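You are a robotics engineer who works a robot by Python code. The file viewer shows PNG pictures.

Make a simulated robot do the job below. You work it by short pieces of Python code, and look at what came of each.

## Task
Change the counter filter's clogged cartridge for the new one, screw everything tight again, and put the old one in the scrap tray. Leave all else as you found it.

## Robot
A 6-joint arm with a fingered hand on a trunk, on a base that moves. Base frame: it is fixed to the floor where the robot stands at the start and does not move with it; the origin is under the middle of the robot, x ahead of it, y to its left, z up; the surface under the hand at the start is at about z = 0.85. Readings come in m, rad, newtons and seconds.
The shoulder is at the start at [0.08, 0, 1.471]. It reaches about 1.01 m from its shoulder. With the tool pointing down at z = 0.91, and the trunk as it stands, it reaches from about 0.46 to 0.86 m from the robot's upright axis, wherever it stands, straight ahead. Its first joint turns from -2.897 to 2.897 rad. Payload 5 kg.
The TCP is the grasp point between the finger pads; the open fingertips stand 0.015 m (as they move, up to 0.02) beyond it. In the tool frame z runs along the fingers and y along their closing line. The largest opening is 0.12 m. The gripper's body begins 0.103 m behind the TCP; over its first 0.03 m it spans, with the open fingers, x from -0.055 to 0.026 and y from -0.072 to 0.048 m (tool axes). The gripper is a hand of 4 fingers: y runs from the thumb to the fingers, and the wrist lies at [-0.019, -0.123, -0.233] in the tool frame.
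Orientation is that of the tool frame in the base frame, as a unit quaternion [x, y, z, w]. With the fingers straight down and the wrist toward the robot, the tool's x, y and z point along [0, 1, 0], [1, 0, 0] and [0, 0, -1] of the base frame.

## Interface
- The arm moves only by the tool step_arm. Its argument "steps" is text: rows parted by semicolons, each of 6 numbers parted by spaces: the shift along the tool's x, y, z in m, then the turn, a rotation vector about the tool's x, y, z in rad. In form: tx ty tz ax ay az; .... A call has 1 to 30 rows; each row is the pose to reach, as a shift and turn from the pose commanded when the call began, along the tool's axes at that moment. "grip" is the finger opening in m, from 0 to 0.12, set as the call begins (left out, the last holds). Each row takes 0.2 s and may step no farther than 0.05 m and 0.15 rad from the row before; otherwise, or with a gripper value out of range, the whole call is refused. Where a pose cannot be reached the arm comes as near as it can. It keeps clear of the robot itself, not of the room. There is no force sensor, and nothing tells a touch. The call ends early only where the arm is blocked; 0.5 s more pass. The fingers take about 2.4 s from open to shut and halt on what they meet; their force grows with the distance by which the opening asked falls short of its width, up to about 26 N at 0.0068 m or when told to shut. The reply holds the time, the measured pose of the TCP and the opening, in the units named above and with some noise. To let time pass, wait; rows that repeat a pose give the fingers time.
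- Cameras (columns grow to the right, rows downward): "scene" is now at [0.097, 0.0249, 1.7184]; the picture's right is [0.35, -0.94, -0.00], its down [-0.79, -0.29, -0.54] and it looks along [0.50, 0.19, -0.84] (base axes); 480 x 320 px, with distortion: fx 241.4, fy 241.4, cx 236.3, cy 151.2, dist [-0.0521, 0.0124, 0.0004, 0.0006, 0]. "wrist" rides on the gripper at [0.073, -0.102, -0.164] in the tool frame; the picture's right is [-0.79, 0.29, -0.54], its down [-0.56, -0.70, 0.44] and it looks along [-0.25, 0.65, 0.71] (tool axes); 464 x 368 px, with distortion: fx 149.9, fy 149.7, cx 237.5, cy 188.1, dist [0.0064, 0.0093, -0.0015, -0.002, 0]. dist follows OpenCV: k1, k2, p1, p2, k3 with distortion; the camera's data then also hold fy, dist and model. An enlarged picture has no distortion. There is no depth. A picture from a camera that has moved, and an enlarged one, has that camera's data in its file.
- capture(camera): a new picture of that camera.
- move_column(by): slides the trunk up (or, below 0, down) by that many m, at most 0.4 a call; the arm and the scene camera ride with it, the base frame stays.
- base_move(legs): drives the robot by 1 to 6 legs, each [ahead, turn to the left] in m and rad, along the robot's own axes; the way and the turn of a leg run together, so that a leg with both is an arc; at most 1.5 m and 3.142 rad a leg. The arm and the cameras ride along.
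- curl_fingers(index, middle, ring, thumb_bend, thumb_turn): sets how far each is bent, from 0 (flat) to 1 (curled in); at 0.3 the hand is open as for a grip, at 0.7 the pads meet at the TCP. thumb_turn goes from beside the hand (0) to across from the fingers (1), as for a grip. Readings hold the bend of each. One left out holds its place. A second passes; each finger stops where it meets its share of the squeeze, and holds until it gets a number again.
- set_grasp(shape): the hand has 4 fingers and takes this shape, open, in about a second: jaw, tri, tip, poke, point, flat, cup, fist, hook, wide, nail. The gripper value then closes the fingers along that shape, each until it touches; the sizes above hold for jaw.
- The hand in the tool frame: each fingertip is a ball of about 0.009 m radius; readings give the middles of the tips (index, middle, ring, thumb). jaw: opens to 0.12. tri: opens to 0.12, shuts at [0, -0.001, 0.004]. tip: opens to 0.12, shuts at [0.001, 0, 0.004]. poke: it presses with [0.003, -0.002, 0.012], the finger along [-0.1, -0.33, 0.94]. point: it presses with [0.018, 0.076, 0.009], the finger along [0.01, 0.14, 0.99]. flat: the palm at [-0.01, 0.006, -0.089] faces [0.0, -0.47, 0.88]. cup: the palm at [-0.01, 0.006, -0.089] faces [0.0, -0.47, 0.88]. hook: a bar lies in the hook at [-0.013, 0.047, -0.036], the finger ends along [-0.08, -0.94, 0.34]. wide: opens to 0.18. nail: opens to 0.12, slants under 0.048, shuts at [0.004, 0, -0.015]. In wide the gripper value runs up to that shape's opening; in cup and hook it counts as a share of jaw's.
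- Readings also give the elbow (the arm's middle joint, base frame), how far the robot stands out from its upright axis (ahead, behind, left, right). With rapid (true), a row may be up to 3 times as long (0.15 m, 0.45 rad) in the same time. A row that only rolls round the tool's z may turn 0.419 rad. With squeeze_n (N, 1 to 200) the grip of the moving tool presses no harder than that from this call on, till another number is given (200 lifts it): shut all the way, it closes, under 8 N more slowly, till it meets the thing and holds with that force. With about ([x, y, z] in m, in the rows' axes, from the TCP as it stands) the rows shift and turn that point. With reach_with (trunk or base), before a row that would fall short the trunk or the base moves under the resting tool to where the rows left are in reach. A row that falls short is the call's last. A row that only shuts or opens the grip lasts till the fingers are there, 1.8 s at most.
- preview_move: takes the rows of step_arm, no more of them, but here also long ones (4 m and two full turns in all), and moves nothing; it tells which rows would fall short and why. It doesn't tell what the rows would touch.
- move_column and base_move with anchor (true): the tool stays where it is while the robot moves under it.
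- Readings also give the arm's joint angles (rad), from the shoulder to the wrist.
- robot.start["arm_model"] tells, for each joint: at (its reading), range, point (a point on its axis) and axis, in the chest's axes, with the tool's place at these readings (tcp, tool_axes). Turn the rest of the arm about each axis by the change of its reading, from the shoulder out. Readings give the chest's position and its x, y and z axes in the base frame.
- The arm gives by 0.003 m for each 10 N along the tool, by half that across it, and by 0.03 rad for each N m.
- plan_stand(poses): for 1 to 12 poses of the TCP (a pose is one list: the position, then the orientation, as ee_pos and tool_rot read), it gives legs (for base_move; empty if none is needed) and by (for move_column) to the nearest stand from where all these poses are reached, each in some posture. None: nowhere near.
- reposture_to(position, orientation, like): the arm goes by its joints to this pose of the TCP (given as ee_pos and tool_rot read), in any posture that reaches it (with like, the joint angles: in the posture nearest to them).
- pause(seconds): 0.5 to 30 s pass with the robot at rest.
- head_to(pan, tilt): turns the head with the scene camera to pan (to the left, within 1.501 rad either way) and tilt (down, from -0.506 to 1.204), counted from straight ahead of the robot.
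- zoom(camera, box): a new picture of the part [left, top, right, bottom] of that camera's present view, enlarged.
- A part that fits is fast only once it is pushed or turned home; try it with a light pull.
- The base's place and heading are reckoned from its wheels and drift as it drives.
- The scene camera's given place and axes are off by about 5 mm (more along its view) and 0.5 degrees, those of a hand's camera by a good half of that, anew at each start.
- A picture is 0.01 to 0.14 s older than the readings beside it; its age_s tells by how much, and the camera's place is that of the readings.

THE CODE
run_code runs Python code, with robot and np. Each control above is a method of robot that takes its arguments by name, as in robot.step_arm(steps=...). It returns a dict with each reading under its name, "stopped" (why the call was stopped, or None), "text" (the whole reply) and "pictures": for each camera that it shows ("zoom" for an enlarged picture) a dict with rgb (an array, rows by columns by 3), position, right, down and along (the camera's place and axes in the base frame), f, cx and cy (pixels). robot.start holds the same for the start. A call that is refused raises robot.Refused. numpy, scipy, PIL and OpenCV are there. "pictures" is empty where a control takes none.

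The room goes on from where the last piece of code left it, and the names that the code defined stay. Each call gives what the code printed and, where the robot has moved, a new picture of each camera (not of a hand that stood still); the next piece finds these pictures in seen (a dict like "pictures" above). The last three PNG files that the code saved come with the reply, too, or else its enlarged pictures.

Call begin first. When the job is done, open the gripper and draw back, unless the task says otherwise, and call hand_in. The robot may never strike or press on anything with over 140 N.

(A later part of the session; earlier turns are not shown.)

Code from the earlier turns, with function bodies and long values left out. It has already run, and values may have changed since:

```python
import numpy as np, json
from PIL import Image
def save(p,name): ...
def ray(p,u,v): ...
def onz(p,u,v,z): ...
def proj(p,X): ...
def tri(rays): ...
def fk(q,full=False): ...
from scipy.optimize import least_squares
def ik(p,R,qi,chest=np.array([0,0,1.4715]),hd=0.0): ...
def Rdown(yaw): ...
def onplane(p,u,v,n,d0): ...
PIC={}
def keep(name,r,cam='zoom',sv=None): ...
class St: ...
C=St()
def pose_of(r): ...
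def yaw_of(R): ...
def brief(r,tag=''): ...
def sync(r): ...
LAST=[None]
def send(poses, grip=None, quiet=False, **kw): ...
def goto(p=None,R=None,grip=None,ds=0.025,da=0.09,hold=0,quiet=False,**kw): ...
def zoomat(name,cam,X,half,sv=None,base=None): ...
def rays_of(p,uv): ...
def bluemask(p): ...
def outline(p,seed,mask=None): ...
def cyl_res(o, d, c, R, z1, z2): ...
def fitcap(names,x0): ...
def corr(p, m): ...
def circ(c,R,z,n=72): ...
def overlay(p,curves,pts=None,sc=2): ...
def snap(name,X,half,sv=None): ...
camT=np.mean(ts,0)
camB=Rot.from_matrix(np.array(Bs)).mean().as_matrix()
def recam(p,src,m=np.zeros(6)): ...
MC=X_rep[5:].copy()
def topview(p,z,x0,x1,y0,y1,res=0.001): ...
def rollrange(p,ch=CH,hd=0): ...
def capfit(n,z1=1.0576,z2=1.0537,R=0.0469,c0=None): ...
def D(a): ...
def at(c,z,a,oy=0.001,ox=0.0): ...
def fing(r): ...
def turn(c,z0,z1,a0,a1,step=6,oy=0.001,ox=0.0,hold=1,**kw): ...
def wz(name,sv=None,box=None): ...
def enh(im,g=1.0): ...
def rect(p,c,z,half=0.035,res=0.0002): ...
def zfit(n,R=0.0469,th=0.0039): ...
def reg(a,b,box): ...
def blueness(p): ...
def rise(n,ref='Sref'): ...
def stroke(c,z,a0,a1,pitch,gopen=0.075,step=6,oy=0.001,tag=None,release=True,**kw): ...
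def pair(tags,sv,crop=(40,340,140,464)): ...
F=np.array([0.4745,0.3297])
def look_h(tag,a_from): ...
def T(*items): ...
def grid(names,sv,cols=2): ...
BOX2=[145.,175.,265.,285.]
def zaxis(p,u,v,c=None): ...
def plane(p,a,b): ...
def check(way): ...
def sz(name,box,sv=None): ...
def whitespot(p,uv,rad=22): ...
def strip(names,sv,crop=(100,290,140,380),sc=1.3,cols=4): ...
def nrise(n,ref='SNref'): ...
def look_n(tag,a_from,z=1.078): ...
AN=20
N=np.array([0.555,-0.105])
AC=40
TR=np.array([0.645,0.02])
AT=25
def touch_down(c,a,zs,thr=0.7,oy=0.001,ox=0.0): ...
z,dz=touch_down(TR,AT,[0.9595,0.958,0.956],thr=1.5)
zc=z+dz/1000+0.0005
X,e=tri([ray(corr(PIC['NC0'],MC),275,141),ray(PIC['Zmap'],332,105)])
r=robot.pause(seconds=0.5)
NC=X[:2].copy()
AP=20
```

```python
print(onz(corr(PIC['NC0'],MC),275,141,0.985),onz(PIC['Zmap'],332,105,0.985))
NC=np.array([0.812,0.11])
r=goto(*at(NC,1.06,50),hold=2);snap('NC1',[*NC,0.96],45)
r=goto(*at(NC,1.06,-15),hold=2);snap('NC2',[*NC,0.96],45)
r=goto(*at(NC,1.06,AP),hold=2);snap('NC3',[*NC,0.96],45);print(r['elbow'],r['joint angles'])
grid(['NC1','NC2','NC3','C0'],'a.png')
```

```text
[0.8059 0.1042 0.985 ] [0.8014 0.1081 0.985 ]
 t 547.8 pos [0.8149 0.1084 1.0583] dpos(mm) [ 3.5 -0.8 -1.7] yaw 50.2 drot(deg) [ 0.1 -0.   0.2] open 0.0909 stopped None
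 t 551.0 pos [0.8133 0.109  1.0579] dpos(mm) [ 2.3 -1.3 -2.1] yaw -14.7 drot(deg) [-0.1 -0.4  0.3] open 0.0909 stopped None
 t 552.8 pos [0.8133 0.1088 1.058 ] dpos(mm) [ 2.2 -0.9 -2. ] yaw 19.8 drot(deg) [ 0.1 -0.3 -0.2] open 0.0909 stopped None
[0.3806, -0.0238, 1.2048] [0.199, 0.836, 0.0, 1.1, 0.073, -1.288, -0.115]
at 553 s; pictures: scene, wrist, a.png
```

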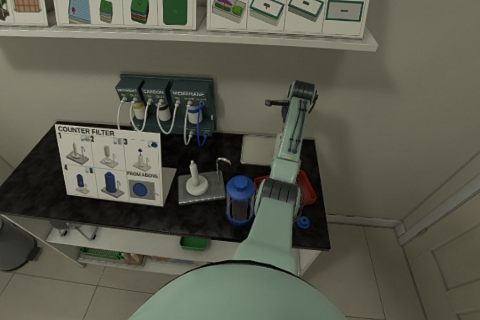

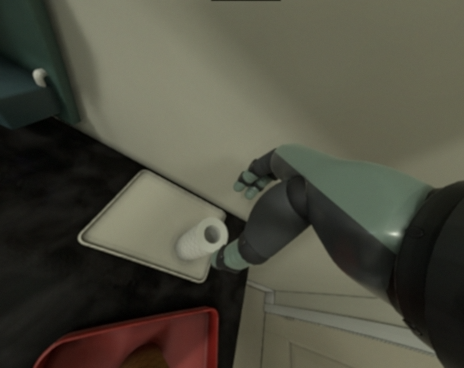

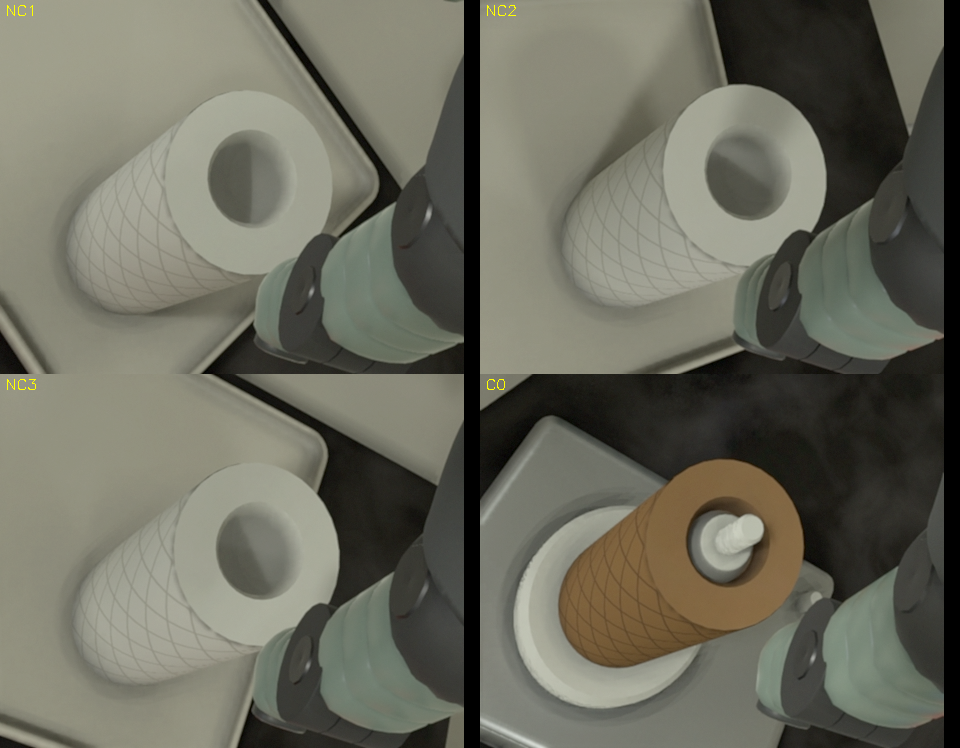

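```python
from scipy.ndimage import map_coordinates,gaussian_filter
def edge_pts(p,c,R,z,w=0.004,n=120,angs=None,thr=1.5):
    im=gaussian_filter(np.asarray(p['rgb']).astype(float),(1,1,0))
    th=np.linspace(0,2*np.pi,n,endpoint=False) if angs is None else np.radians(angs)
    rs=np.arange(-w,w,0.0001);out=[]
    for t in th:
        P=np.stack([c[0]+(R+rs)*np.cos(t),c[1]+(R+rs)*np.sin(t),np.full(len(rs),z)],1);uv=proj(p,P)
        if uv.min()<2 or uv[:,0].max()>im.shape[1]-3 or uv[:,1].max()>im.shape[0]-3: continue
        pr=np.stack([map_coordinates(im[...,k],[uv[:,1],uv[:,0]],order=1) for k in range(3)],1)
        g=np.linalg.norm(pr[4:]-pr[:-4],axis=1);i=np.argmax(gaussian_filter(g,1))
        if g[i]>thr*4 and 0<i<len(g)-1: out.append(uv[i+2])
    return np.array(out)
def fit_circle(p,c0,R0,z,fixR=False,ws=(0.005,0.002,0.001),**kw):
    c=np.array(c0,float);R=R0
    for w in ws:
        uv=edge_pts(p,c,R,z,w,**kw);o,d=rays_of(p,uv);P=o[:2]+d[:,:2]*((z-o[2])/d[:,2])[:,None]
        f=lambda x:np.linalg.norm(P-x[:2],axis=1)-(R0 if fixR else x[2])
        s=least_squares(f,[*c,R],loss='cauchy',f_scale=w/8);c=s.x[:2];R=R0 if fixR else s.x[2]
    return c,R,np.median(abs(s.fun)),uv
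ims=[]
for z in (0.980,0.985,0.990):
    for n,uv in (('NC1',(251,179)),('NC2',(267,176)),('NC3',(258,177))):
        p=corr(PIC[n],MC);c0=onz(p,*uv,z)[:2]
        c,R,e,pts=fit_circle(p,c0,0.029,z);c2,R2,e2,pts2=fit_circle(p,c,0.0145,z);print(z,n,c,round(R,4),round(e,5),c2,round(R2,4))
        if z==0.985: ims.append(overlay(p,[circ(c,R,z),circ(c2,R2,z),circ(c,R,0.855)],None,1))
for z in (1.016,1.02):
  for n,uv in (('C0',(246,170)),('C1',(205,236))):
    p=corr(PIC[n],MC);c,R,e,pts=fit_circle(p,onz(p,*uv,z)[:2],0.029,z);print(z,n,c,round(R,4),round(e,5))
Image.fromarray(np.hstack(ims)).save('a.png')
```

```text
0.98 NC1 [0.8128 0.1065] 0.0296 4e-05 [0.8127 0.1066] 0.0158
0.98 NC2 [0.8128 0.1027] 0.0297 3e-05 [0.8127 0.1027] 0.0158
0.98 NC3 [0.8133 0.1053] 0.0298 8e-05 [0.8133 0.1055] 0.0159
0.985 NC1 [0.8103 0.1059] 0.029 4e-05 [0.8103 0.1059] 0.0155
0.985 NC2 [0.8112 0.1048] 0.0291 4e-05 [0.8111 0.1048] 0.0155
0.985 NC3 [0.8108 0.1061] 0.0292 3e-05 [0.8108 0.1062] 0.0156
0.99 NC1 [0.8078 0.1052] 0.0284 4e-05 [0.8078 0.1053] 0.0152
0.99 NC2 [0.8095 0.1069] 0.0285 4e-05 [0.8094 0.1069] 0.0152
0.99 NC3 [0.8083 0.1069] 0.0285 3e-05 [0.8082 0.107 ] 0.0153
1.016 C0 [0.4774 0.3306] 0.0295 9e-05
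1.016 C1 [0.4769 0.3297] 0.0296 3e-05
1.02 C0 [0.4755 0.3304] 0.029 9e-05
1.02 C1 [0.4745 0.3295] 0.0291 3e-05
at 553 s; pictures: a.png
```

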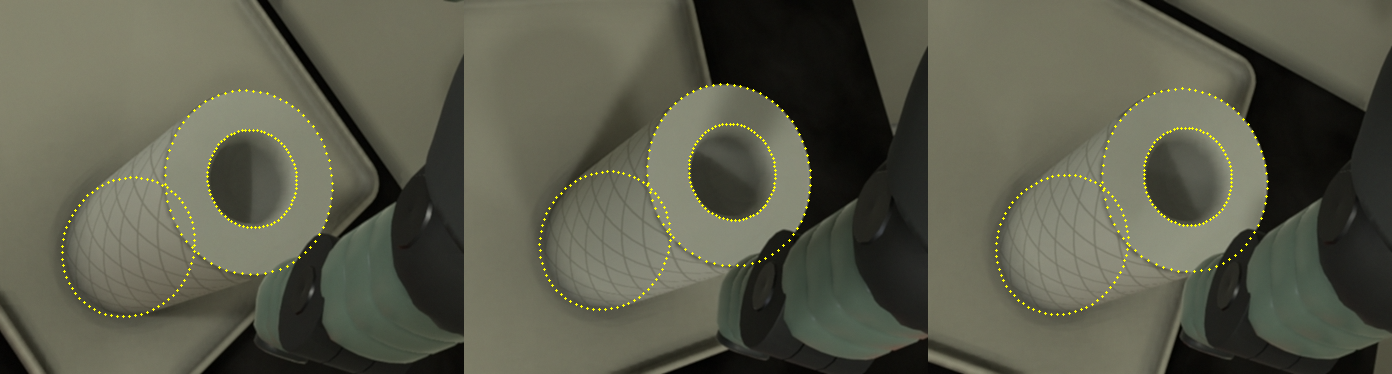

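```python
NCc=np.array([0.8106,0.1057])-np.array([0.0018,-0.0008])
r=goto(*at(NCc,1.02,AP),ds=0.012,hold=1);wz('G0',box=BOX2)
r=goto(*at(NCc,0.9635,AP),ds=0.008,hold=2);wz('G1',box=BOX2);fing(r)
r=goto(grip=0.0,hold=2,squeeze_n=18);fing(r);wz('G2',box=BOX2)
grid(['G0','G1','G2','C3'],'a.png')
```

```text
t 554.0 pos [0.8079 0.1058 1.0192] dpos(mm) [ 0.  -0.4 -0.8] yaw 20.4 drot(deg) [ 0.1 -0.3  0.4] open 0.0909 stopped None
 t 556.1 pos [0.8094 0.1047 0.9632] dpos(mm) [ 1.5 -1.5 -0.3] yaw 20.2 drot(deg) [ 0.2 -0.4  0.2] open 0.0909 stopped None
   open 0.0909 tips [[0.0118, 0.0533, 0.0048], [-0.0109, 0.0542, 0.0045], [0.0002, -0.0543, 0.0033]] bend [0.4, 0.4, 0.95, 0.4, 0.99]
 t 558.6 pos [0.8094 0.1047 0.9631] dpos(mm) [ 1.5 -1.5 -0.4] yaw 20.2 drot(deg) [ 0.2 -0.4  0.2] open 0.0499 stopped None
   open 0.0499 tips [[0.0114, 0.0323, 0.0045], [-0.0119, 0.0332, 0.0039], [-0.0003, -0.0367, 0.0033]] bend [0.54, 0.54, 0.98, 0.53, 1.0]
at 559 s; pictures: scene, wrist, a.png
```

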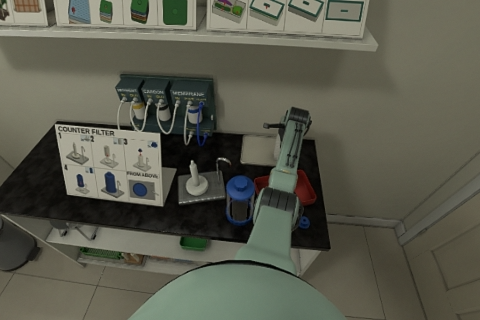

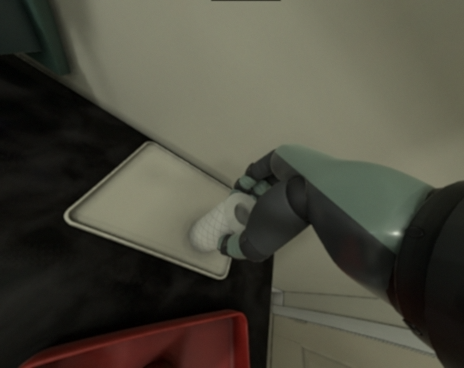

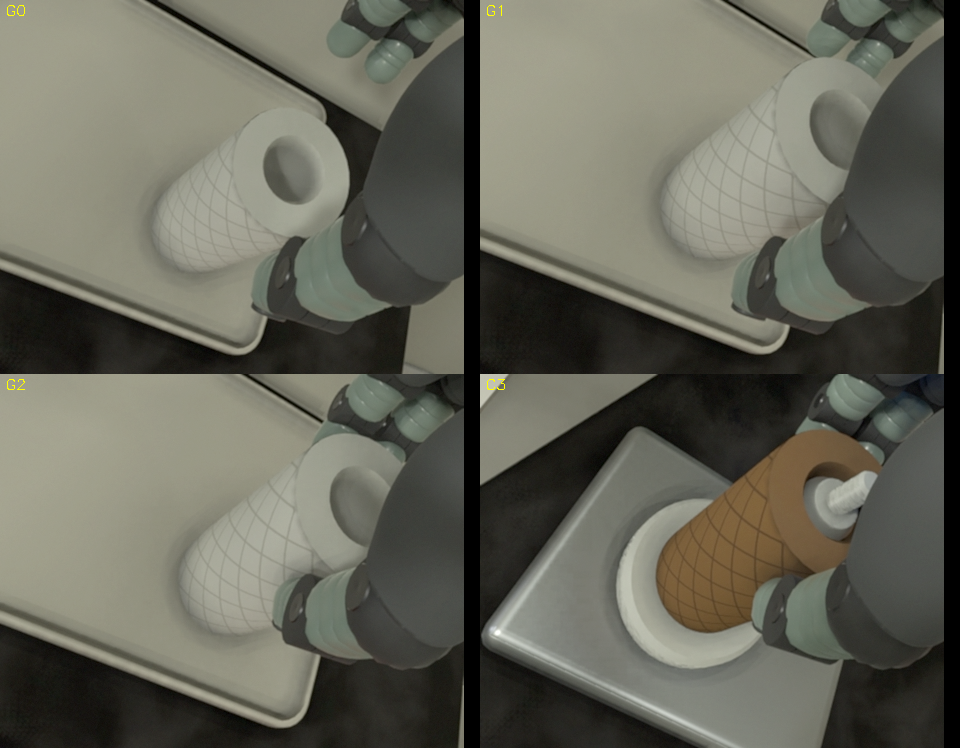

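```python
r=goto(*at(NCc,0.975,AP),ds=0.004,hold=1);fing(r)
r=goto(*at(NCc,1.05,AP),ds=0.012,hold=1);wz('G3',box=BOX2)
r=goto(*at([0.735,0.135],1.06,AP),ds=0.015,hold=1)
r=robot.move_column(by=0.11,anchor=True);LAST[0]=r;brief(r);print(r['chest position'],r['trunk travel left (down, up)'])
r=goto(*at([0.66,0.20],1.14,28),ds=0.02)
r=goto(*at([0.60,0.25],1.195,35),ds=0.02)
r=goto(*at(F,1.195,AC),ds=0.015,hold=3);fing(r);wz('G4',box=BOX2)
grid(['G3','G4','C7'],'a.png',cols=3)
```

```text
t 559.7 pos [0.8094 0.1053 0.9752] dpos(mm) [ 1.5 -0.9  0.2] yaw 20.2 drot(deg) [ 0.2 -0.4  0.2] open 0.0489 stopped None
   open 0.0489 tips [[0.0108, 0.0319, 0.0054], [-0.0111, 0.0333, 0.0038], [0.0005, -0.0372, 0.0039]] bend [0.54, 0.54, 1.0, 0.55, 1.0]
 t 561.5 pos [0.8108 0.106  1.0491] dpos(mm) [ 2.9 -0.2 -0.9] yaw 20.2 drot(deg) [ 0.2 -0.4  0.2] open 0.0489 stopped None
 t 563.0 pos [0.7347 0.1333 1.0597] dpos(mm) [ 0.6 -1.4 -0.3] yaw 20.2 drot(deg) [ 0.1 -0.5  0.2] open 0.0489 stopped None
 t 565.3 pos [0.7364 0.1338 1.0581] dpos(mm) [ 2.3 -0.9 -1.9] yaw 20.1 drot(deg) [ 0.1 -0.3  0.1] open 0.049 stopped None
[-0.012, -0.1331, 1.5608] [-0.84, 0.0]
 t 567.2 pos [0.6612 0.2003 1.1383] dpos(mm) [ 2.1  0.8 -1.7] yaw 27.9 drot(deg) [ 0.   0.  -0.1] open 0.0485 stopped None
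 t 568.7 pos [0.6012 0.2489 1.1939] dpos(mm) [ 2.  -0.5 -1.1] yaw 35.2 drot(deg) [-0.  -0.3  0.2] open 0.0486 stopped None
 t 571.4 pos [0.4749 0.3289 1.1933] dpos(mm) [ 1.2 -0.2 -1.7] yaw 39.9 drot(deg) [ 0.1  0.2 -0.1] open 0.0487 stopped None
   open 0.0487 tips [[0.0108, 0.0319, 0.0054], [-0.0111, 0.0333, 0.0038], [-0.0005, -0.0374, 0.0031]] bend [0.55, 0.54, 1.0, 0.55, 1.0]
at 571 s; pictures: scene, wrist, a.png
```

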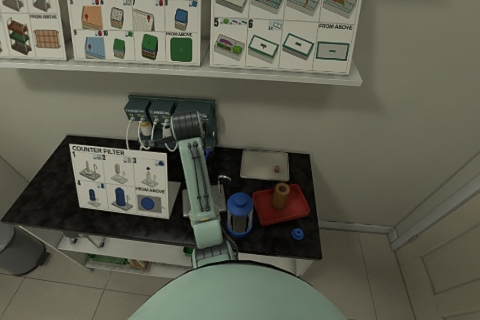

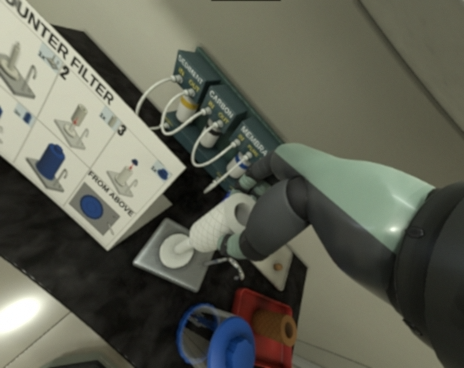

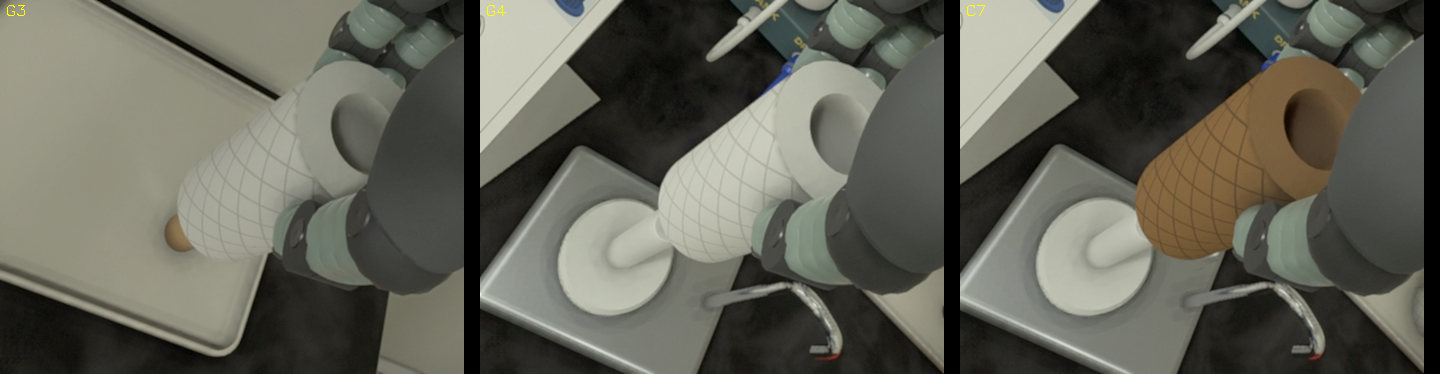

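```python
def toolcam(p):
    # the same picture with the camera placed in a frame fixed to the tool (tool pointing down at yaw 0, TCP at the origin)
    q=dict(p);R=Rdown(0);q['right'],q['down'],q['along']=(R@camB).T;q['position']=R@camT;return corr(q,MC)
ims=[]
for n in ('C7','G4'):
    p=toolcam(PIC[n])
    c,R,e,pts=fit_circle(p,[0,0],0.029,0.0233,fixR=True,angs=np.arange(-20,170,3))
    cb,R,eb,pts=fit_circle(p,c,0.029,0.0233-0.13,fixR=True,ws=(0.004,0.002),angs=np.arange(70,220,3))
    print(n,'top',c*1000,e,'bottom',cb*1000,eb)
    ims.append(overlay(p,[circ(c,0.029,0.0233),circ(cb,0.029,0.0233-0.13)],None,1))
    p=corr(PIC[n],MC);c,R,e,pts=fit_circle(p,F,0.044,0.889,ws=(0.006,0.003,0.0015),angs=np.arange(40,300,3));print('  disc',c,R,e,PIC[n]['ee'])
Image.fromarray(np.hstack(ims)).save('a.png')
zoomat('peg','scene',[0.81,0.106,0.86],40,'b.png')
```

```text
C7 top [-2.4955  4.2109] 0.0001885404750977624 bottom [1.0668 1.4221] 0.00023745202159587003
  disc [0.4735 0.3295] 0.04458463026111617 0.00024308578943250253 [0.474  0.329  1.1897]
G4 top [-2.9063  0.437 ] 0.00018965763385805044 bottom [ 0.5888 -0.4771] 0.00023775180683752173
  disc [0.4749 0.3312] 0.04465901751720445 0.000254778952350751 [0.4749 0.3289 1.1933]
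at 571 s; pictures: a.png, b.png
```

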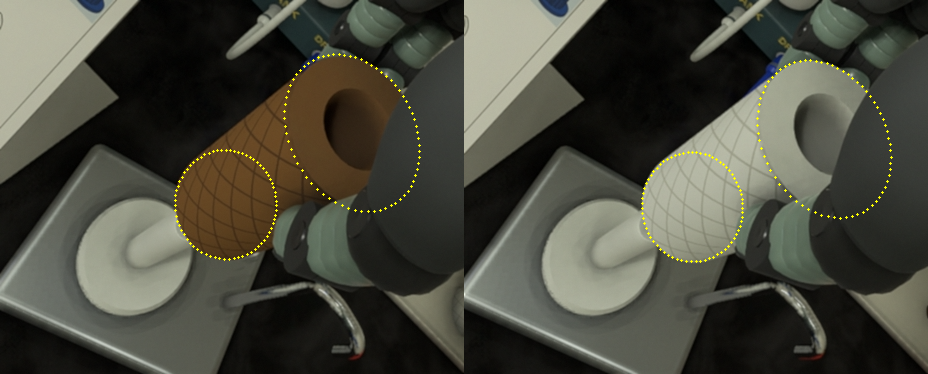

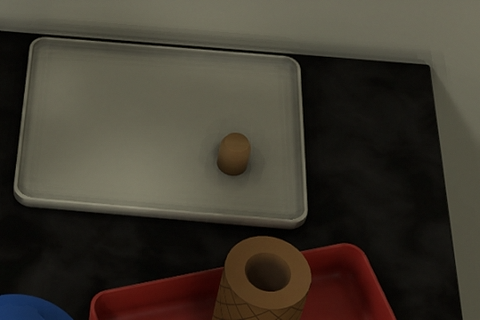

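```python
Fc=F+np.array([-0.0005,0.001])
r=goto(*at(Fc,1.155,AC),ds=0.01,hold=1);wz('G5',box=BOX2)
z,dz=touch_down(Fc,AC,[1.146,1.138,1.13,1.124,1.119,1.115,1.111,1.107,1.10,1.09],thr=1.2);wz('G6',box=BOX2);fing(LAST[0])
grid(['G5','G6'],'a.png')
```

```text
t 572.8 pos [0.4753 0.329  1.1528] dpos(mm) [ 2.1 -1.1 -2.2] yaw 40.1 drot(deg) [ 0.2 -0.1  0.1] open 0.049 stopped None
1.146 -1.4 0.049 | 1.138 -1.8 0.049 | 1.13 -1.7 0.0488 | 1.124 -1.8 0.0486 | 1.119 -2.4 0.0484 | 1.115 -1.3 0.0484 | 1.111 -1.4 0.0484 | 1.107 0.2 0.0491 | 1.1 -0.6 0.0492 | 1.09 -1.9 0.0492 | 
   open 0.0492 tips [[0.0108, 0.0319, 0.0054], [-0.011, 0.0332, 0.002], [-0.0004, -0.0376, 0.0039]] bend [0.55, 0.55, 1.0, 0.54, 1.0]
at 583 s; pictures: scene, wrist, a.png
```

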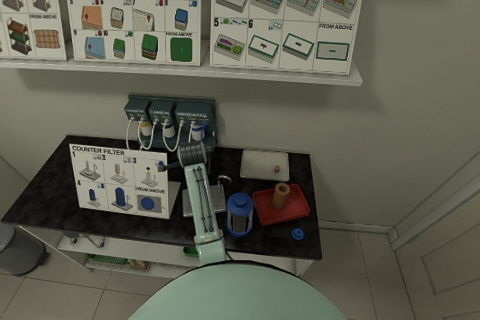

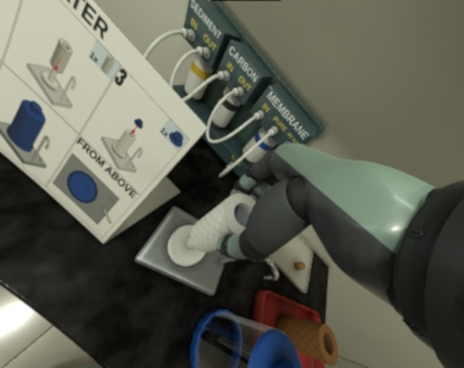

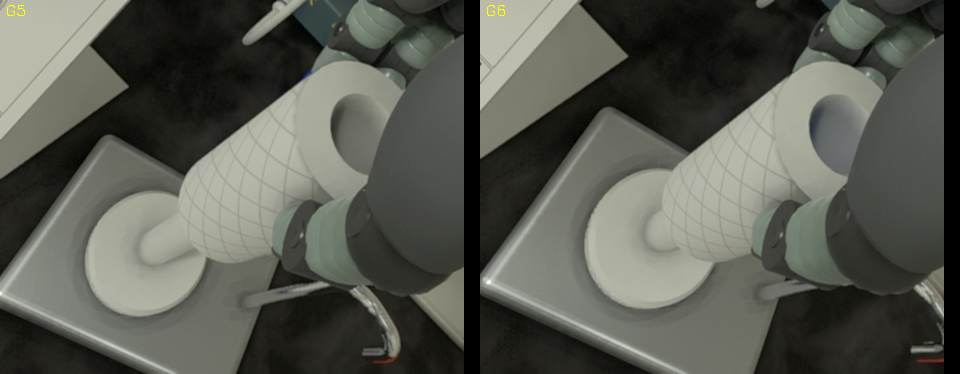

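```python
z,dz=touch_down(Fc,AC,[1.07,1.05,1.03,1.015,1.008,1.004,1.001,0.999,0.997,0.995,0.993],thr=1.5);wz('G7',box=BOX2);fing(LAST[0]);brief(LAST[0])
grid(['G7','C3'],'a.png')
```

```text
1.07 -1.3 0.0492 | 1.05 -1.5 0.049 | 1.03 -0.4 0.049 | 1.015 -1.3 0.0491 | 1.008 -0.3 0.0491 | 1.004 -1.1 0.0488 | 1.001 -1.1 0.0488 | 0.999 -1.8 0.0488 | 0.997 -0.3 0.0491 | 0.995 1.6 0.0483 | 
   open 0.0483 tips [[0.0113, 0.0325, 0.005], [-0.011, 0.0323, 0.0042], [-0.0006, -0.0374, 0.0025]] bend [0.54, 0.54, 1.0, 0.55, 1.0]
 t 594.3 pos [0.476  0.3319 0.9966] dpos(mm) [2.8 1.8 1.6] yaw 39.9 drot(deg) [ 0.4 -0.3 -0.1] open 0.0483 stopped None
at 594 s; pictures: scene, wrist, a.png
```

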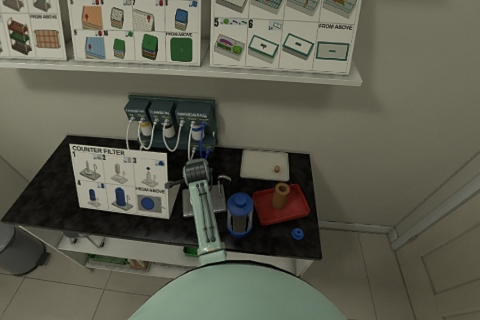

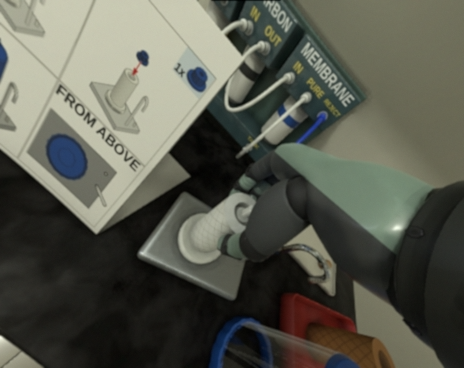

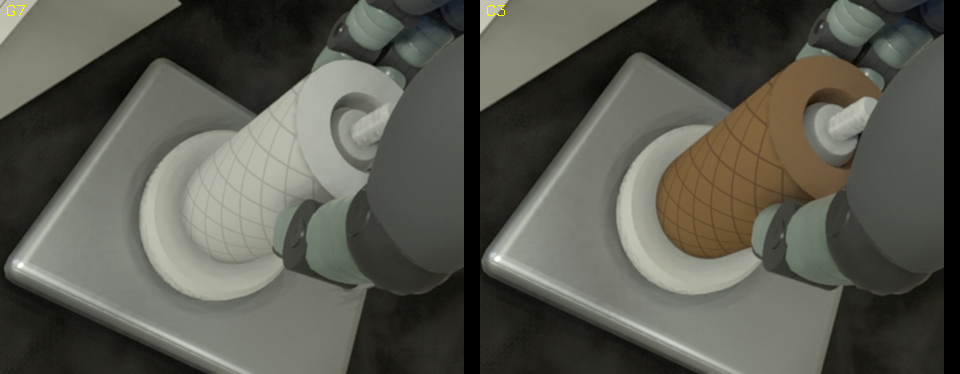

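```python
r=goto(*at(Fc,0.9968,AC),hold=1)
r=goto(grip=0.09,hold=2);fing(r)
r=goto(*at(F,1.06,AC),ds=0.01,hold=2);wz('G8')
r=goto(*at(F,1.12,AC),ds=0.015,hold=2);snap('G9',[*F,1.0],45)
grid(['G8','C1','G9','C0'],'a.png')
for n,uv,st in (('G9',(246,170),(268,156)),('C0',(246,170),(268,156)),('G8',(205,236),(241,214)),('C1',(205,236),(241,214))):
    p=corr(PIC[n],MC);c,R,e,pts=fit_circle(p,onz(p,*uv,1.02)[:2],0.029,1.02)
    cs,Rs,es,pts=fit_circle(p,onz(p,*st,1.04)[:2],0.0042,1.04,ws=(0.002,0.001,0.0007))
    print(n,'rim',c,round(R,4),round(e,5),'stud',cs,round(Rs,4),round(es,5),'diff',(cs-c)*1000)
```

```text
t 594.9 pos [0.4743 0.3299 0.9966] dpos(mm) [ 1.1 -0.2 -0.2] yaw 39.9 drot(deg) [ 0.3  0.  -0.1] open 0.0482 stopped None
 t 596.9 pos [0.475  0.3292 0.9954] dpos(mm) [ 1.8 -0.9 -1.4] yaw 40.1 drot(deg) [ 0.3 -0.1  0.1] open 0.087 stopped None
   open 0.087 tips [[0.0118, 0.0543, 0.0051], [-0.011, 0.0543, 0.0045], [-0.0002, -0.0554, 0.0033]] bend [0.4, 0.4, 0.95, 0.42, 0.99]
 t 598.8 pos [0.4747 0.3292 1.0592] dpos(mm) [ 1.   0.1 -0.8] yaw 40.1 drot(deg) [ 0.3 -0.1  0.1] open 0.087 stopped None
 t 600.4 pos [0.4747 0.329  1.1196] dpos(mm) [ 1.  -0.1 -0.4] yaw 40.1 drot(deg) [ 0.3 -0.1  0.1] open 0.087 stopped None
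G9 rim [0.4743 0.3299] 0.0291 6e-05 stud [0.4734 0.3309] 0.0039 2e-05 diff [-0.8462  1.021 ]
C0 rim [0.4755 0.3304] 0.029 9e-05 stud [0.474  0.3302] 0.005 8e-05 diff [-1.4386 -0.2163]
G8 rim [0.475  0.3286] 0.0289 3e-05 stud [0.474  0.3295] 0.0038 1e-05 diff [-1.0585  0.9592]
C1 rim [0.4745 0.3295] 0.0291 3e-05 stud [0.4731 0.3293] 0.0048 0.00011 diff [-1.3644 -0.1438]
at 600 s; pictures: scene, wrist, a.png
```

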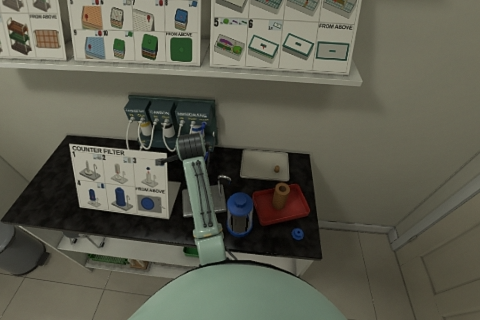

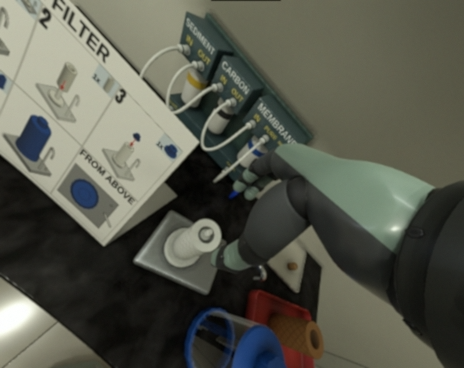

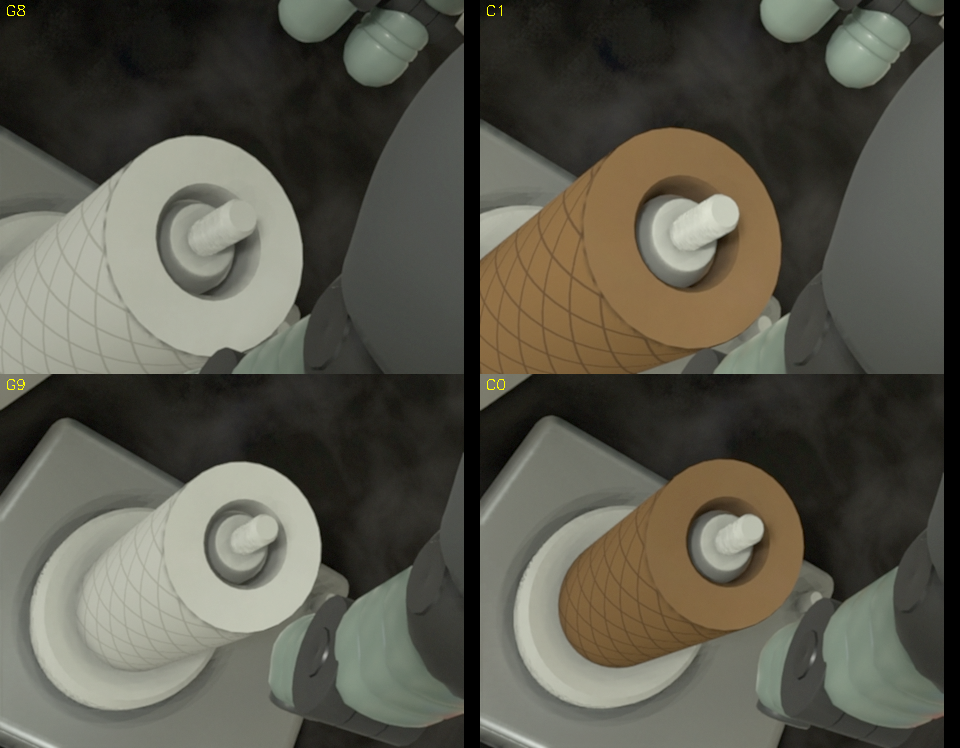

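```python
rel=[]
r=goto(*at(F,1.075,AC),quiet=True)
for a in (125,AN,-15):
    r=turn(F,1.075,1.075,np.degrees(yaw_of(C.R)),a,step=8,hold=2,quiet=True);n='GS%d'%a;wz(n)
    p=corr(PIC[n],MC);c,R,e,pts=fit_circle(p,F,0.029,1.02)
    cs,Rs,es,pts=fit_circle(p,c+[-0.0007,0.0008],0.004,1.04,ws=(0.002,0.001,0.0007))
    o=p['position'];print(a,'rim',c,round(R,4),round(e,5),'stud',cs,round(Rs,4),round(es,5),'diff',(cs-c)*1000)
    rel.append((cs-c,(cs-o[:2])/(o[2]-1.04)))
A=np.vstack([np.c_[np.eye(2),g] for d,g in rel]);b=np.concatenate([d for d,g in rel]);sol=np.linalg.lstsq(A,b,rcond=None)[0];print('stud - rim, dz',sol*1000,(A@sol-b)*1000)
grid(['GS125','GS%d'%AN,'GS-15'],'a.png',cols=3)
r=goto(*at(F,1.12,AN),grip=0.055,quiet=True)
r=goto(*at([0.58,0.15],1.13,AN),quiet=True);r=goto(*at(N,1.12,AN),quiet=True);r=goto(*at(N,0.93,AN),hold=2);wz('e5')
grid(['e4','e5'],'b.png')
```

```text
125 rim [0.4753 0.3269] 0.029 8e-05 stud [0.4744 0.3277] 0.0041 0.0001 diff [-0.9479  0.8162]
20 rim [0.4747 0.3296] 0.029 3e-05 stud [0.4737 0.3309] 0.0038 1e-05 diff [-1.0244  1.2973]
-15 rim [0.475  0.3288] 0.029 4e-05 stud [0.4742 0.33  ] 0.004 8e-05 diff [-0.7575  1.2098]
stud - rim, dz [-0.8028  1.1074 -0.3166] [ 0.1485  0.0911  0.0269 -0.1391 -0.1753  0.048 ]
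 t 618.2 pos [ 0.5565 -0.106   0.9297] dpos(mm) [ 2.4 -0.7 -0.3] yaw 20.0 drot(deg) [-0.1 -0.3  0. ] open 0.0548 stopped None
at 618 s; pictures: scene, wrist, a.png, b.png
```

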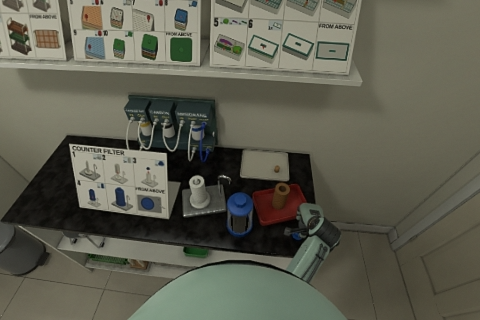

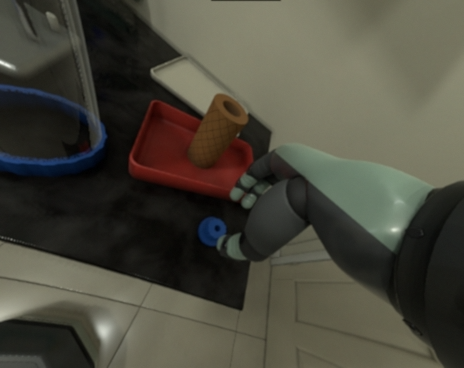

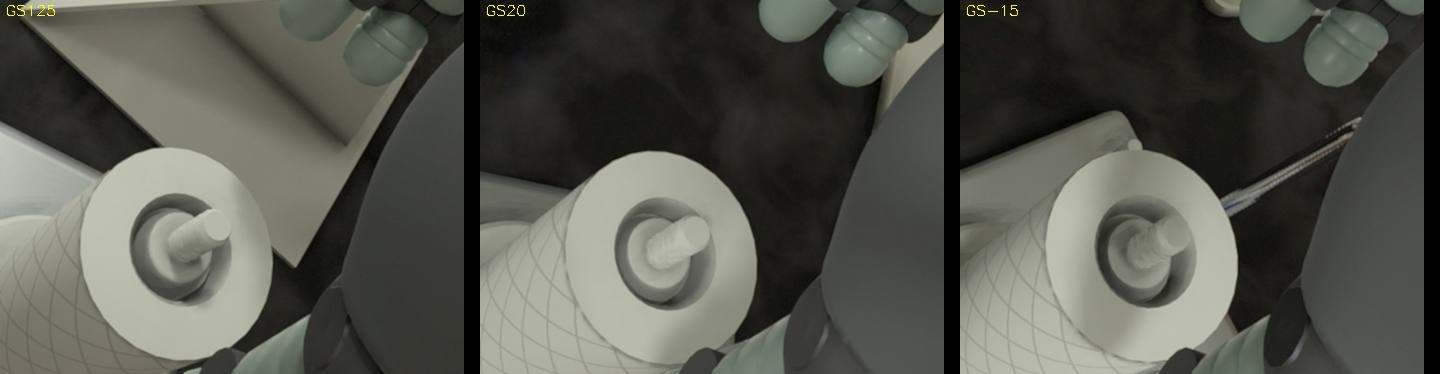

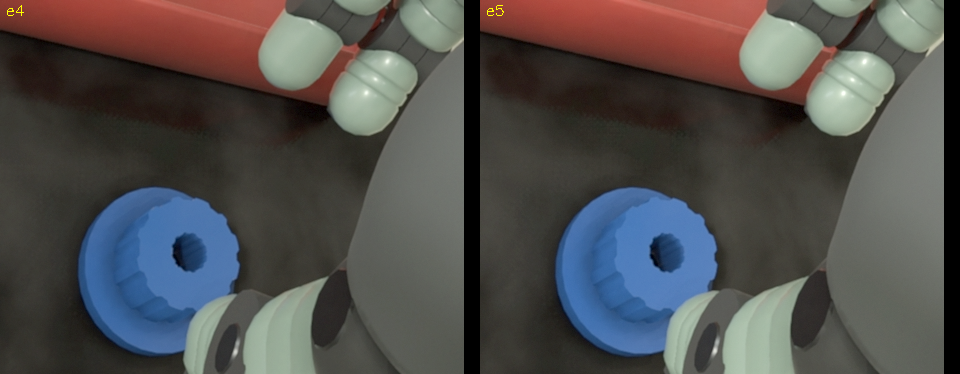

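```python
r=goto(*at(N,0.89,AN),ds=0.01,hold=1,quiet=True)
r=goto(*at(N,0.874,AN),ds=0.005,hold=2);wz('e6')
r=goto(grip=0.0,hold=2,squeeze_n=200);fing(r);wz('e7')
r=goto(*at(N,0.90,AN),ds=0.006,hold=1);fing(r);wz('e8')
print(reg(blueness(PIC['p2']),blueness(PIC['e8']),(140,100,380,260)))
grid(['e6','e7','e8','p2'],'a.png')
```

```text
t 620.8 pos [ 0.5562 -0.105   0.8724] dpos(mm) [ 2.1  0.3 -1.6] yaw 20.0 drot(deg) [-0.1 -0.3  0. ] open 0.0548 stopped None
 t 623.1 pos [ 0.5562 -0.1051  0.8726] dpos(mm) [ 2.1  0.2 -1.4] yaw 20.0 drot(deg) [-0.1 -0.3  0. ] open 0.0196 stopped None
   open 0.0196 tips [[0.0108, 0.0153, 0.0053], [-0.0112, 0.0171, 0.0049], [-0.0008, -0.0253, 0.0045]] bend [0.66, 0.64, 0.99, 0.61, 1.0]
 t 624.6 pos [ 0.5566 -0.1057  0.8991] dpos(mm) [ 2.5 -0.4 -0.9] yaw 20.0 drot(deg) [-0.2 -0.4  0. ] open 0.0186 stopped None
   open 0.0186 tips [[0.0109, 0.0151, 0.0047], [-0.0112, 0.0171, 0.0049], [0.001, -0.0231, 0.0032]] bend [0.66, 0.65, 1.0, 0.61, 1.0]
(array([1.2777, 4.4248], dtype=float32), 0.9618935471600252)
at 625 s; pictures: scene, wrist, a.png
```

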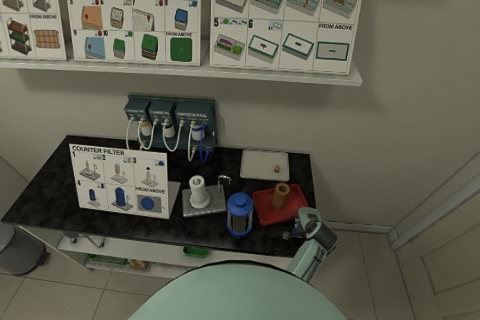

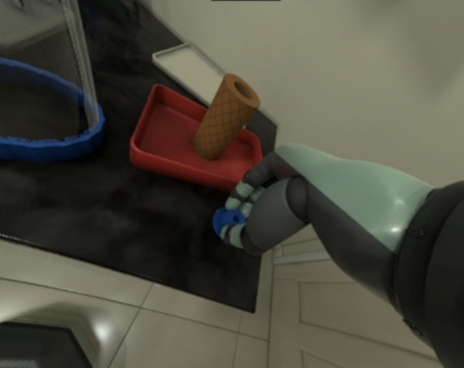

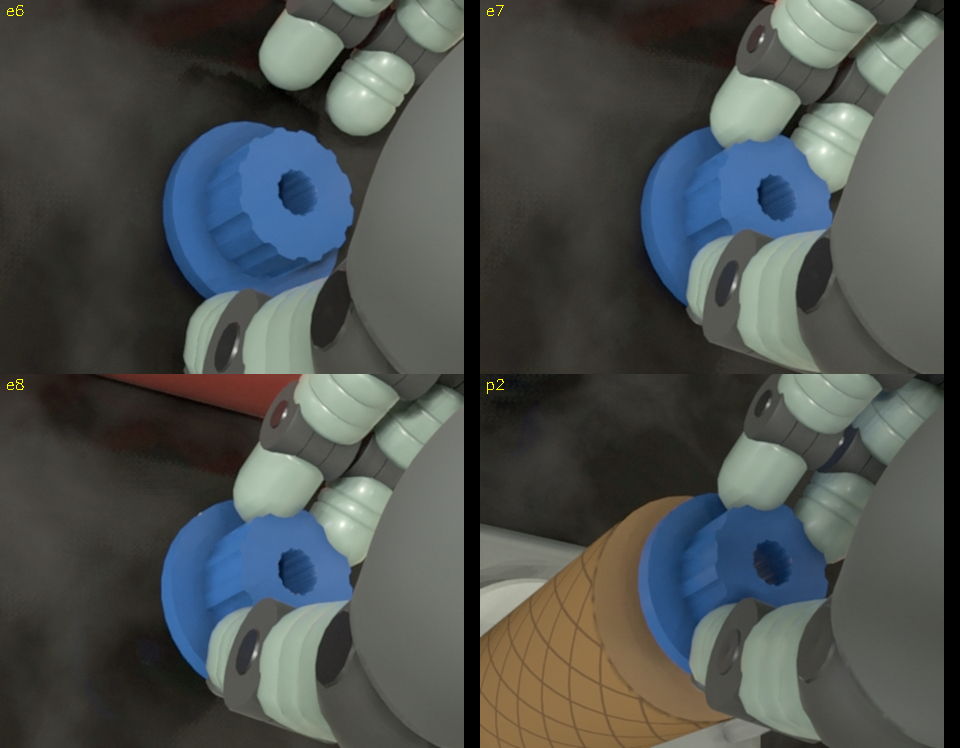

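```python
def nut_in_hand(n,zt,uv0=(295,192)):
    p=toolcam(PIC[n]);c0=onz(p,*uv0,zt)[:2]
    c,R,e,_=fit_circle(p,c0,0.0055,zt,ws=(0.002,0.001,0.0008),thr=0.8)
    cf,Rf,ef,_=fit_circle(p,c,0.024,zt-0.020,fixR=True,ws=(0.0015,0.0008,0.0005),angs=np.arange(60,185,2))
    return c,R,cf,ef
ims=[]
for n,zt in (('p0',0.0),('p2',0.0),('q1080',0.0),('e1',0.0),('e8',0.0009)):
    c,R,cf,ef=nut_in_hand(n,zt);print(n,'hole',c*1000,round(R*1000,2),'flange',cf*1000,round(ef*1000,2))
    ims.append(overlay(toolcam(PIC[n]),[circ(c,R,zt,24),circ(cf,0.024,zt-0.02),circ(c,0.016,zt,40)],None,2)[180:640,260:760])
Image.fromarray(np.hstack([ims[0],ims[-1]])).save('a.png')
r=goto(*at(N,1.12,AN),ds=0.02,quiet=True);r=goto(*at([0.58,0.15],1.13,AN),quiet=True);r=goto(*at(F,1.12,AN),ds=0.02,hold=2,quiet=True)
r=goto(*at(F,1.10,AN),ds=0.01,hold=2);wz('f0','b.png');fing(r)
```

```text
p0 hole [1.5669 0.2626] 5.2 flange [0.8857 0.5741] 0.09
p2 hole [1.3913 0.2109] 5.25 flange [0.6374 0.5541] 0.08
q1080 hole [1.3053 0.0224] 5.2 flange [0.7628 0.3885] 0.08
e1 hole [ 1.1848 -0.3275] 5.27 flange [ 0.4661 -0.0367] 0.09
e8 hole [-0.4714 -1.3308] 5.27 flange [-1.1814 -0.6648] 0.0
 t 634.2 pos [0.4746 0.3289 1.0991] dpos(mm) [ 1.  -0.5 -0.9] yaw 20.0 drot(deg) [ 0.1 -0.3  0. ] open 0.0186 stopped None
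   open 0.0186 tips [[0.0118, 0.0149, 0.0038], [-0.012, 0.0168, 0.0047], [0.001, -0.0231, 0.0032]] bend [0.66, 0.65, 1.0, 0.61, 1.0]
at 634 s; pictures: scene, wrist, a.png, b.png
```

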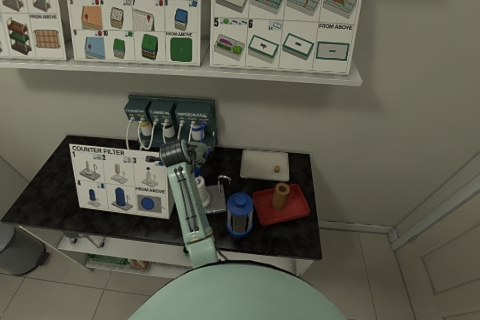

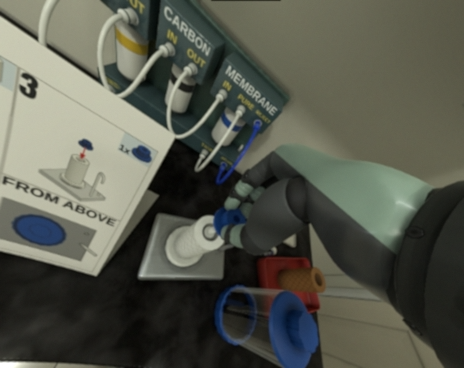

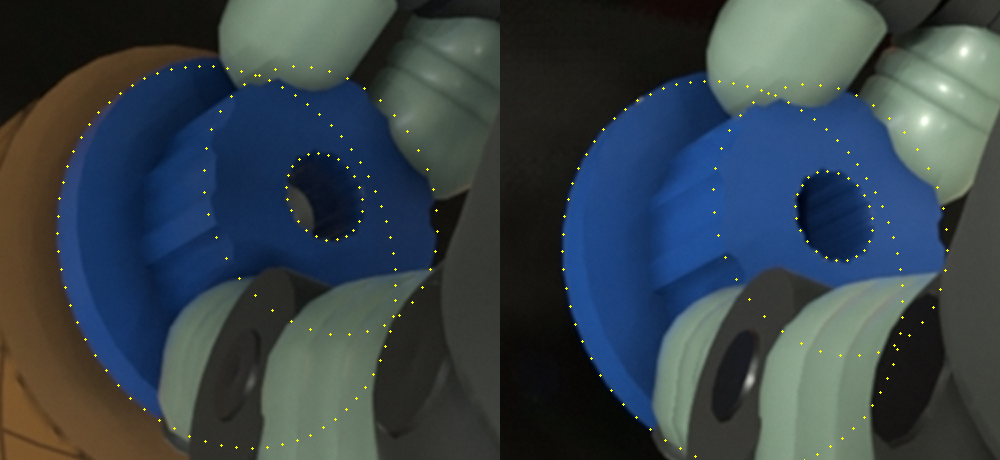

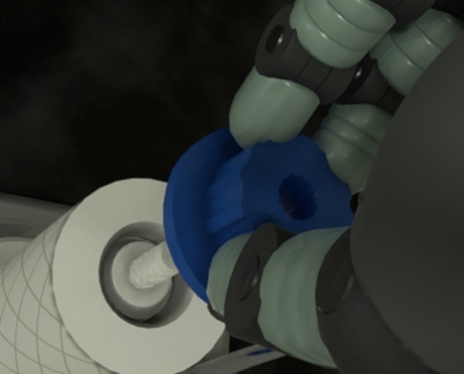

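```python
def rim_in_hand(n,c0=(0,0),angs=np.arange(40,200,2)):
    p=toolcam(PIC[n]);z=1.020-PIC[n]['ee'][2]
    c,R,e,_=fit_circle(p,c0,0.029,z,fixR=True,ws=(0.003,0.0012,0.0006),angs=angs);return c,e,z
for n,rise_ in (('n2',0.0),('n3',0.0),('v6a',0.003),('p0',0.0052)):
    zt=1.040+rise_-PIC[n]['ee'][2]
    c,R,cf,ef=nut_in_hand(n,zt);cr,e,z=rim_in_hand(n,cf)
    print(n,'hole',c*1000,'flange',cf*1000,'rim',cr*1000,round(e*1000,2),'rim-flange',(cr-cf)*1000)
for n in ('q1058','q1066','q1080','q1100'):
    c,R,cf,ef=nut_in_hand(n,0.0);cr,e,z=rim_in_hand(n,cf);print(n,'flange',cf*1000,'rim',cr*1000,round(e*1000,2),'rim-flange',(cr-cf)*1000)
SR=np.array([-0.0008,0.0011])
def align(n,zt=0.0009,sv=None):
    c,R,cf,ef=nut_in_hand(n,zt);cr,e,z=rim_in_hand(n,cf)
    a=yaw_of(PIC[n]['R']);M=np.array([[np.cos(a),-np.sin(a)],[np.sin(a),np.cos(a)]])
    err=M@(cr-cf)+SR
    print(n,'hole',c*1000,'flange',cf*1000,'rim',cr*1000,round(e*1000,2),'stud - nut (world, mm)',err*1000)
    if sv: Image.fromarray(overlay(toolcam(PIC[n]),[circ(c,R,zt,24),circ(cf,0.024,zt-0.02),circ(cr,0.029,z)],None,2)).save(sv)
    return err
align('f0')
OY,OX=-0.001,-0.0008
r=goto(*at(F,1.066,AN,OY,OX),ds=0.008,hold=3);wz('f1');err=align('f1',sv='a.png')
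```

```text
n2 hole [ 1.0393 -0.0247] flange [ 0.9632 -0.0082] rim [-0.3579  0.8881] 0.07 rim-flange [-1.321   0.8963]
n3 hole [1.0353 0.4515] flange [0.7494 0.1661] rim [-0.4708  1.1587] 0.09 rim-flange [-1.2202  0.9926]
v6a hole [0.6859 0.2734] flange [0.0876 0.2872] rim [-0.9876  1.2423] 0.07 rim-flange [-1.0752  0.9551]
p0 hole [1.4421 0.3608] flange [0.8092 0.639 ] rim [-0.8989  2.2554] 0.08 rim-flange [-1.7081  1.6163]
q1058 flange [0.7513 0.3433] rim [-0.391   1.2822] 0.01 rim-flange [-1.1424  0.9389]
q1066 flange [0.7479 0.3434] rim [0.098  1.0839] 0.08 rim-flange [-0.6499  0.7406]
q1080 flange [0.7628 0.3885] rim [-0.5743  1.3447] 0.0 rim-flange [-1.3371  0.9561]
q1100 flange [0.5598 0.3165] rim [-0.1119  2.0128] 0.0 rim-flange [-0.6717  1.6963]
f0 hole [-0.3213 -1.4943] flange [-0.8042 -0.9532] rim [-0.0008  0.2518] 0.09 stud - nut (world, mm) [-0.4582  2.5074]
 t 635.9 pos [0.4768 0.3302 1.0636] dpos(mm) [ 1.6 -0.6 -2.4] yaw 20.0 drot(deg) [ 0.1 -0.3  0. ] open 0.0186 stopped None
f1 hole [-0.3429 -1.4808] flange [-0.8858 -1.0434] rim [-2.7964 -0.0187] 0.07 stud - nut (world, mm) [-2.9461  1.4078]
at 636 s; pictures: scene, wrist, a.png
```

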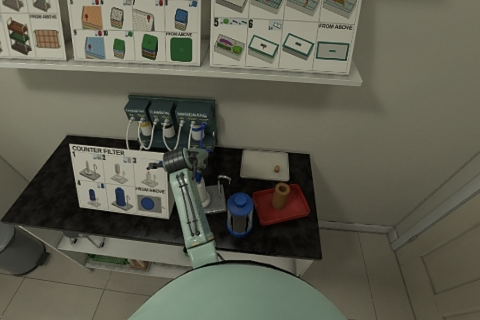

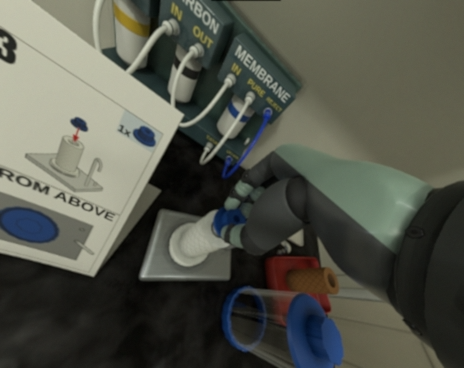

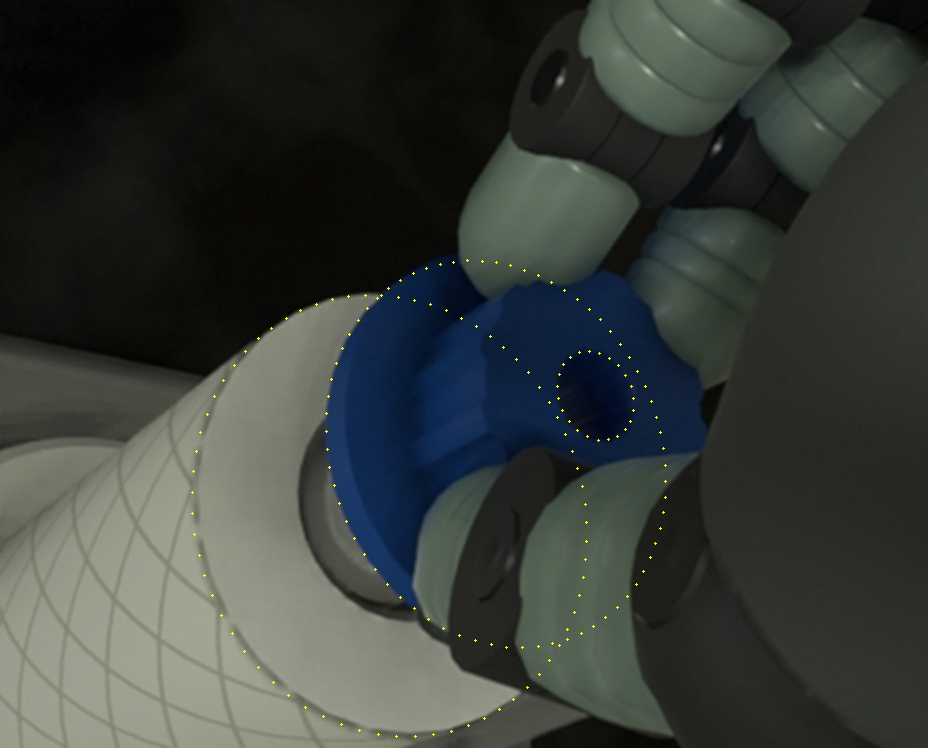

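```python
BI=np.array([-0.0012,0.00095])
def align(n,zt=0.0009,sv=None):
    c,R,cf,ef=nut_in_hand(n,zt);cr,e,z=rim_in_hand(n,cf)
    a=yaw_of(PIC[n]['R']);M=np.array([[np.cos(a),-np.sin(a)],[np.sin(a),np.cos(a)]])
    err=M@(cr-cf-BI)+SR
    print(n,'flange',(cf*1000).round(2),'rim',(cr*1000).round(2),round(e*1000,2),'stud - nut (world, mm)',(err*1000).round(2))
    return err
Fn=F+np.array([-0.0012,0.0008])
r=goto(*at(Fn,1.064,AN,OY,OX),ds=0.008,hold=3);wz('f2');err=align('f2')
r=goto(*at(Fn,1.063,AN,OY,OX),ds=0.008,hold=3);wz('f3');err=align('f3')
```

```text
t 636.8 pos [0.4755 0.3305 1.0628] dpos(mm) [ 1.5 -1.1 -1.2] yaw 20.0 drot(deg) [ 0.1 -0.3  0. ] open 0.0186 stopped None
f2 flange [-0.84 -1.04] rim [-2.4  -1.33] 0.08 stud - nut (world, mm) [-0.71 -0.18]
 t 637.7 pos [0.4765 0.3315 1.0604] dpos(mm) [ 2.5 -0.1 -2.6] yaw 20.0 drot(deg) [ 0.1 -0.3  0. ] open 0.0186 stopped None
f3 flange [-0.87 -1.04] rim [-3.01 -1.27] 0.08 stud - nut (world, mm) [-1.28 -0.33]
at 638 s; pictures: scene, wrist, 693_zoom.png, 695_zoom.png
```

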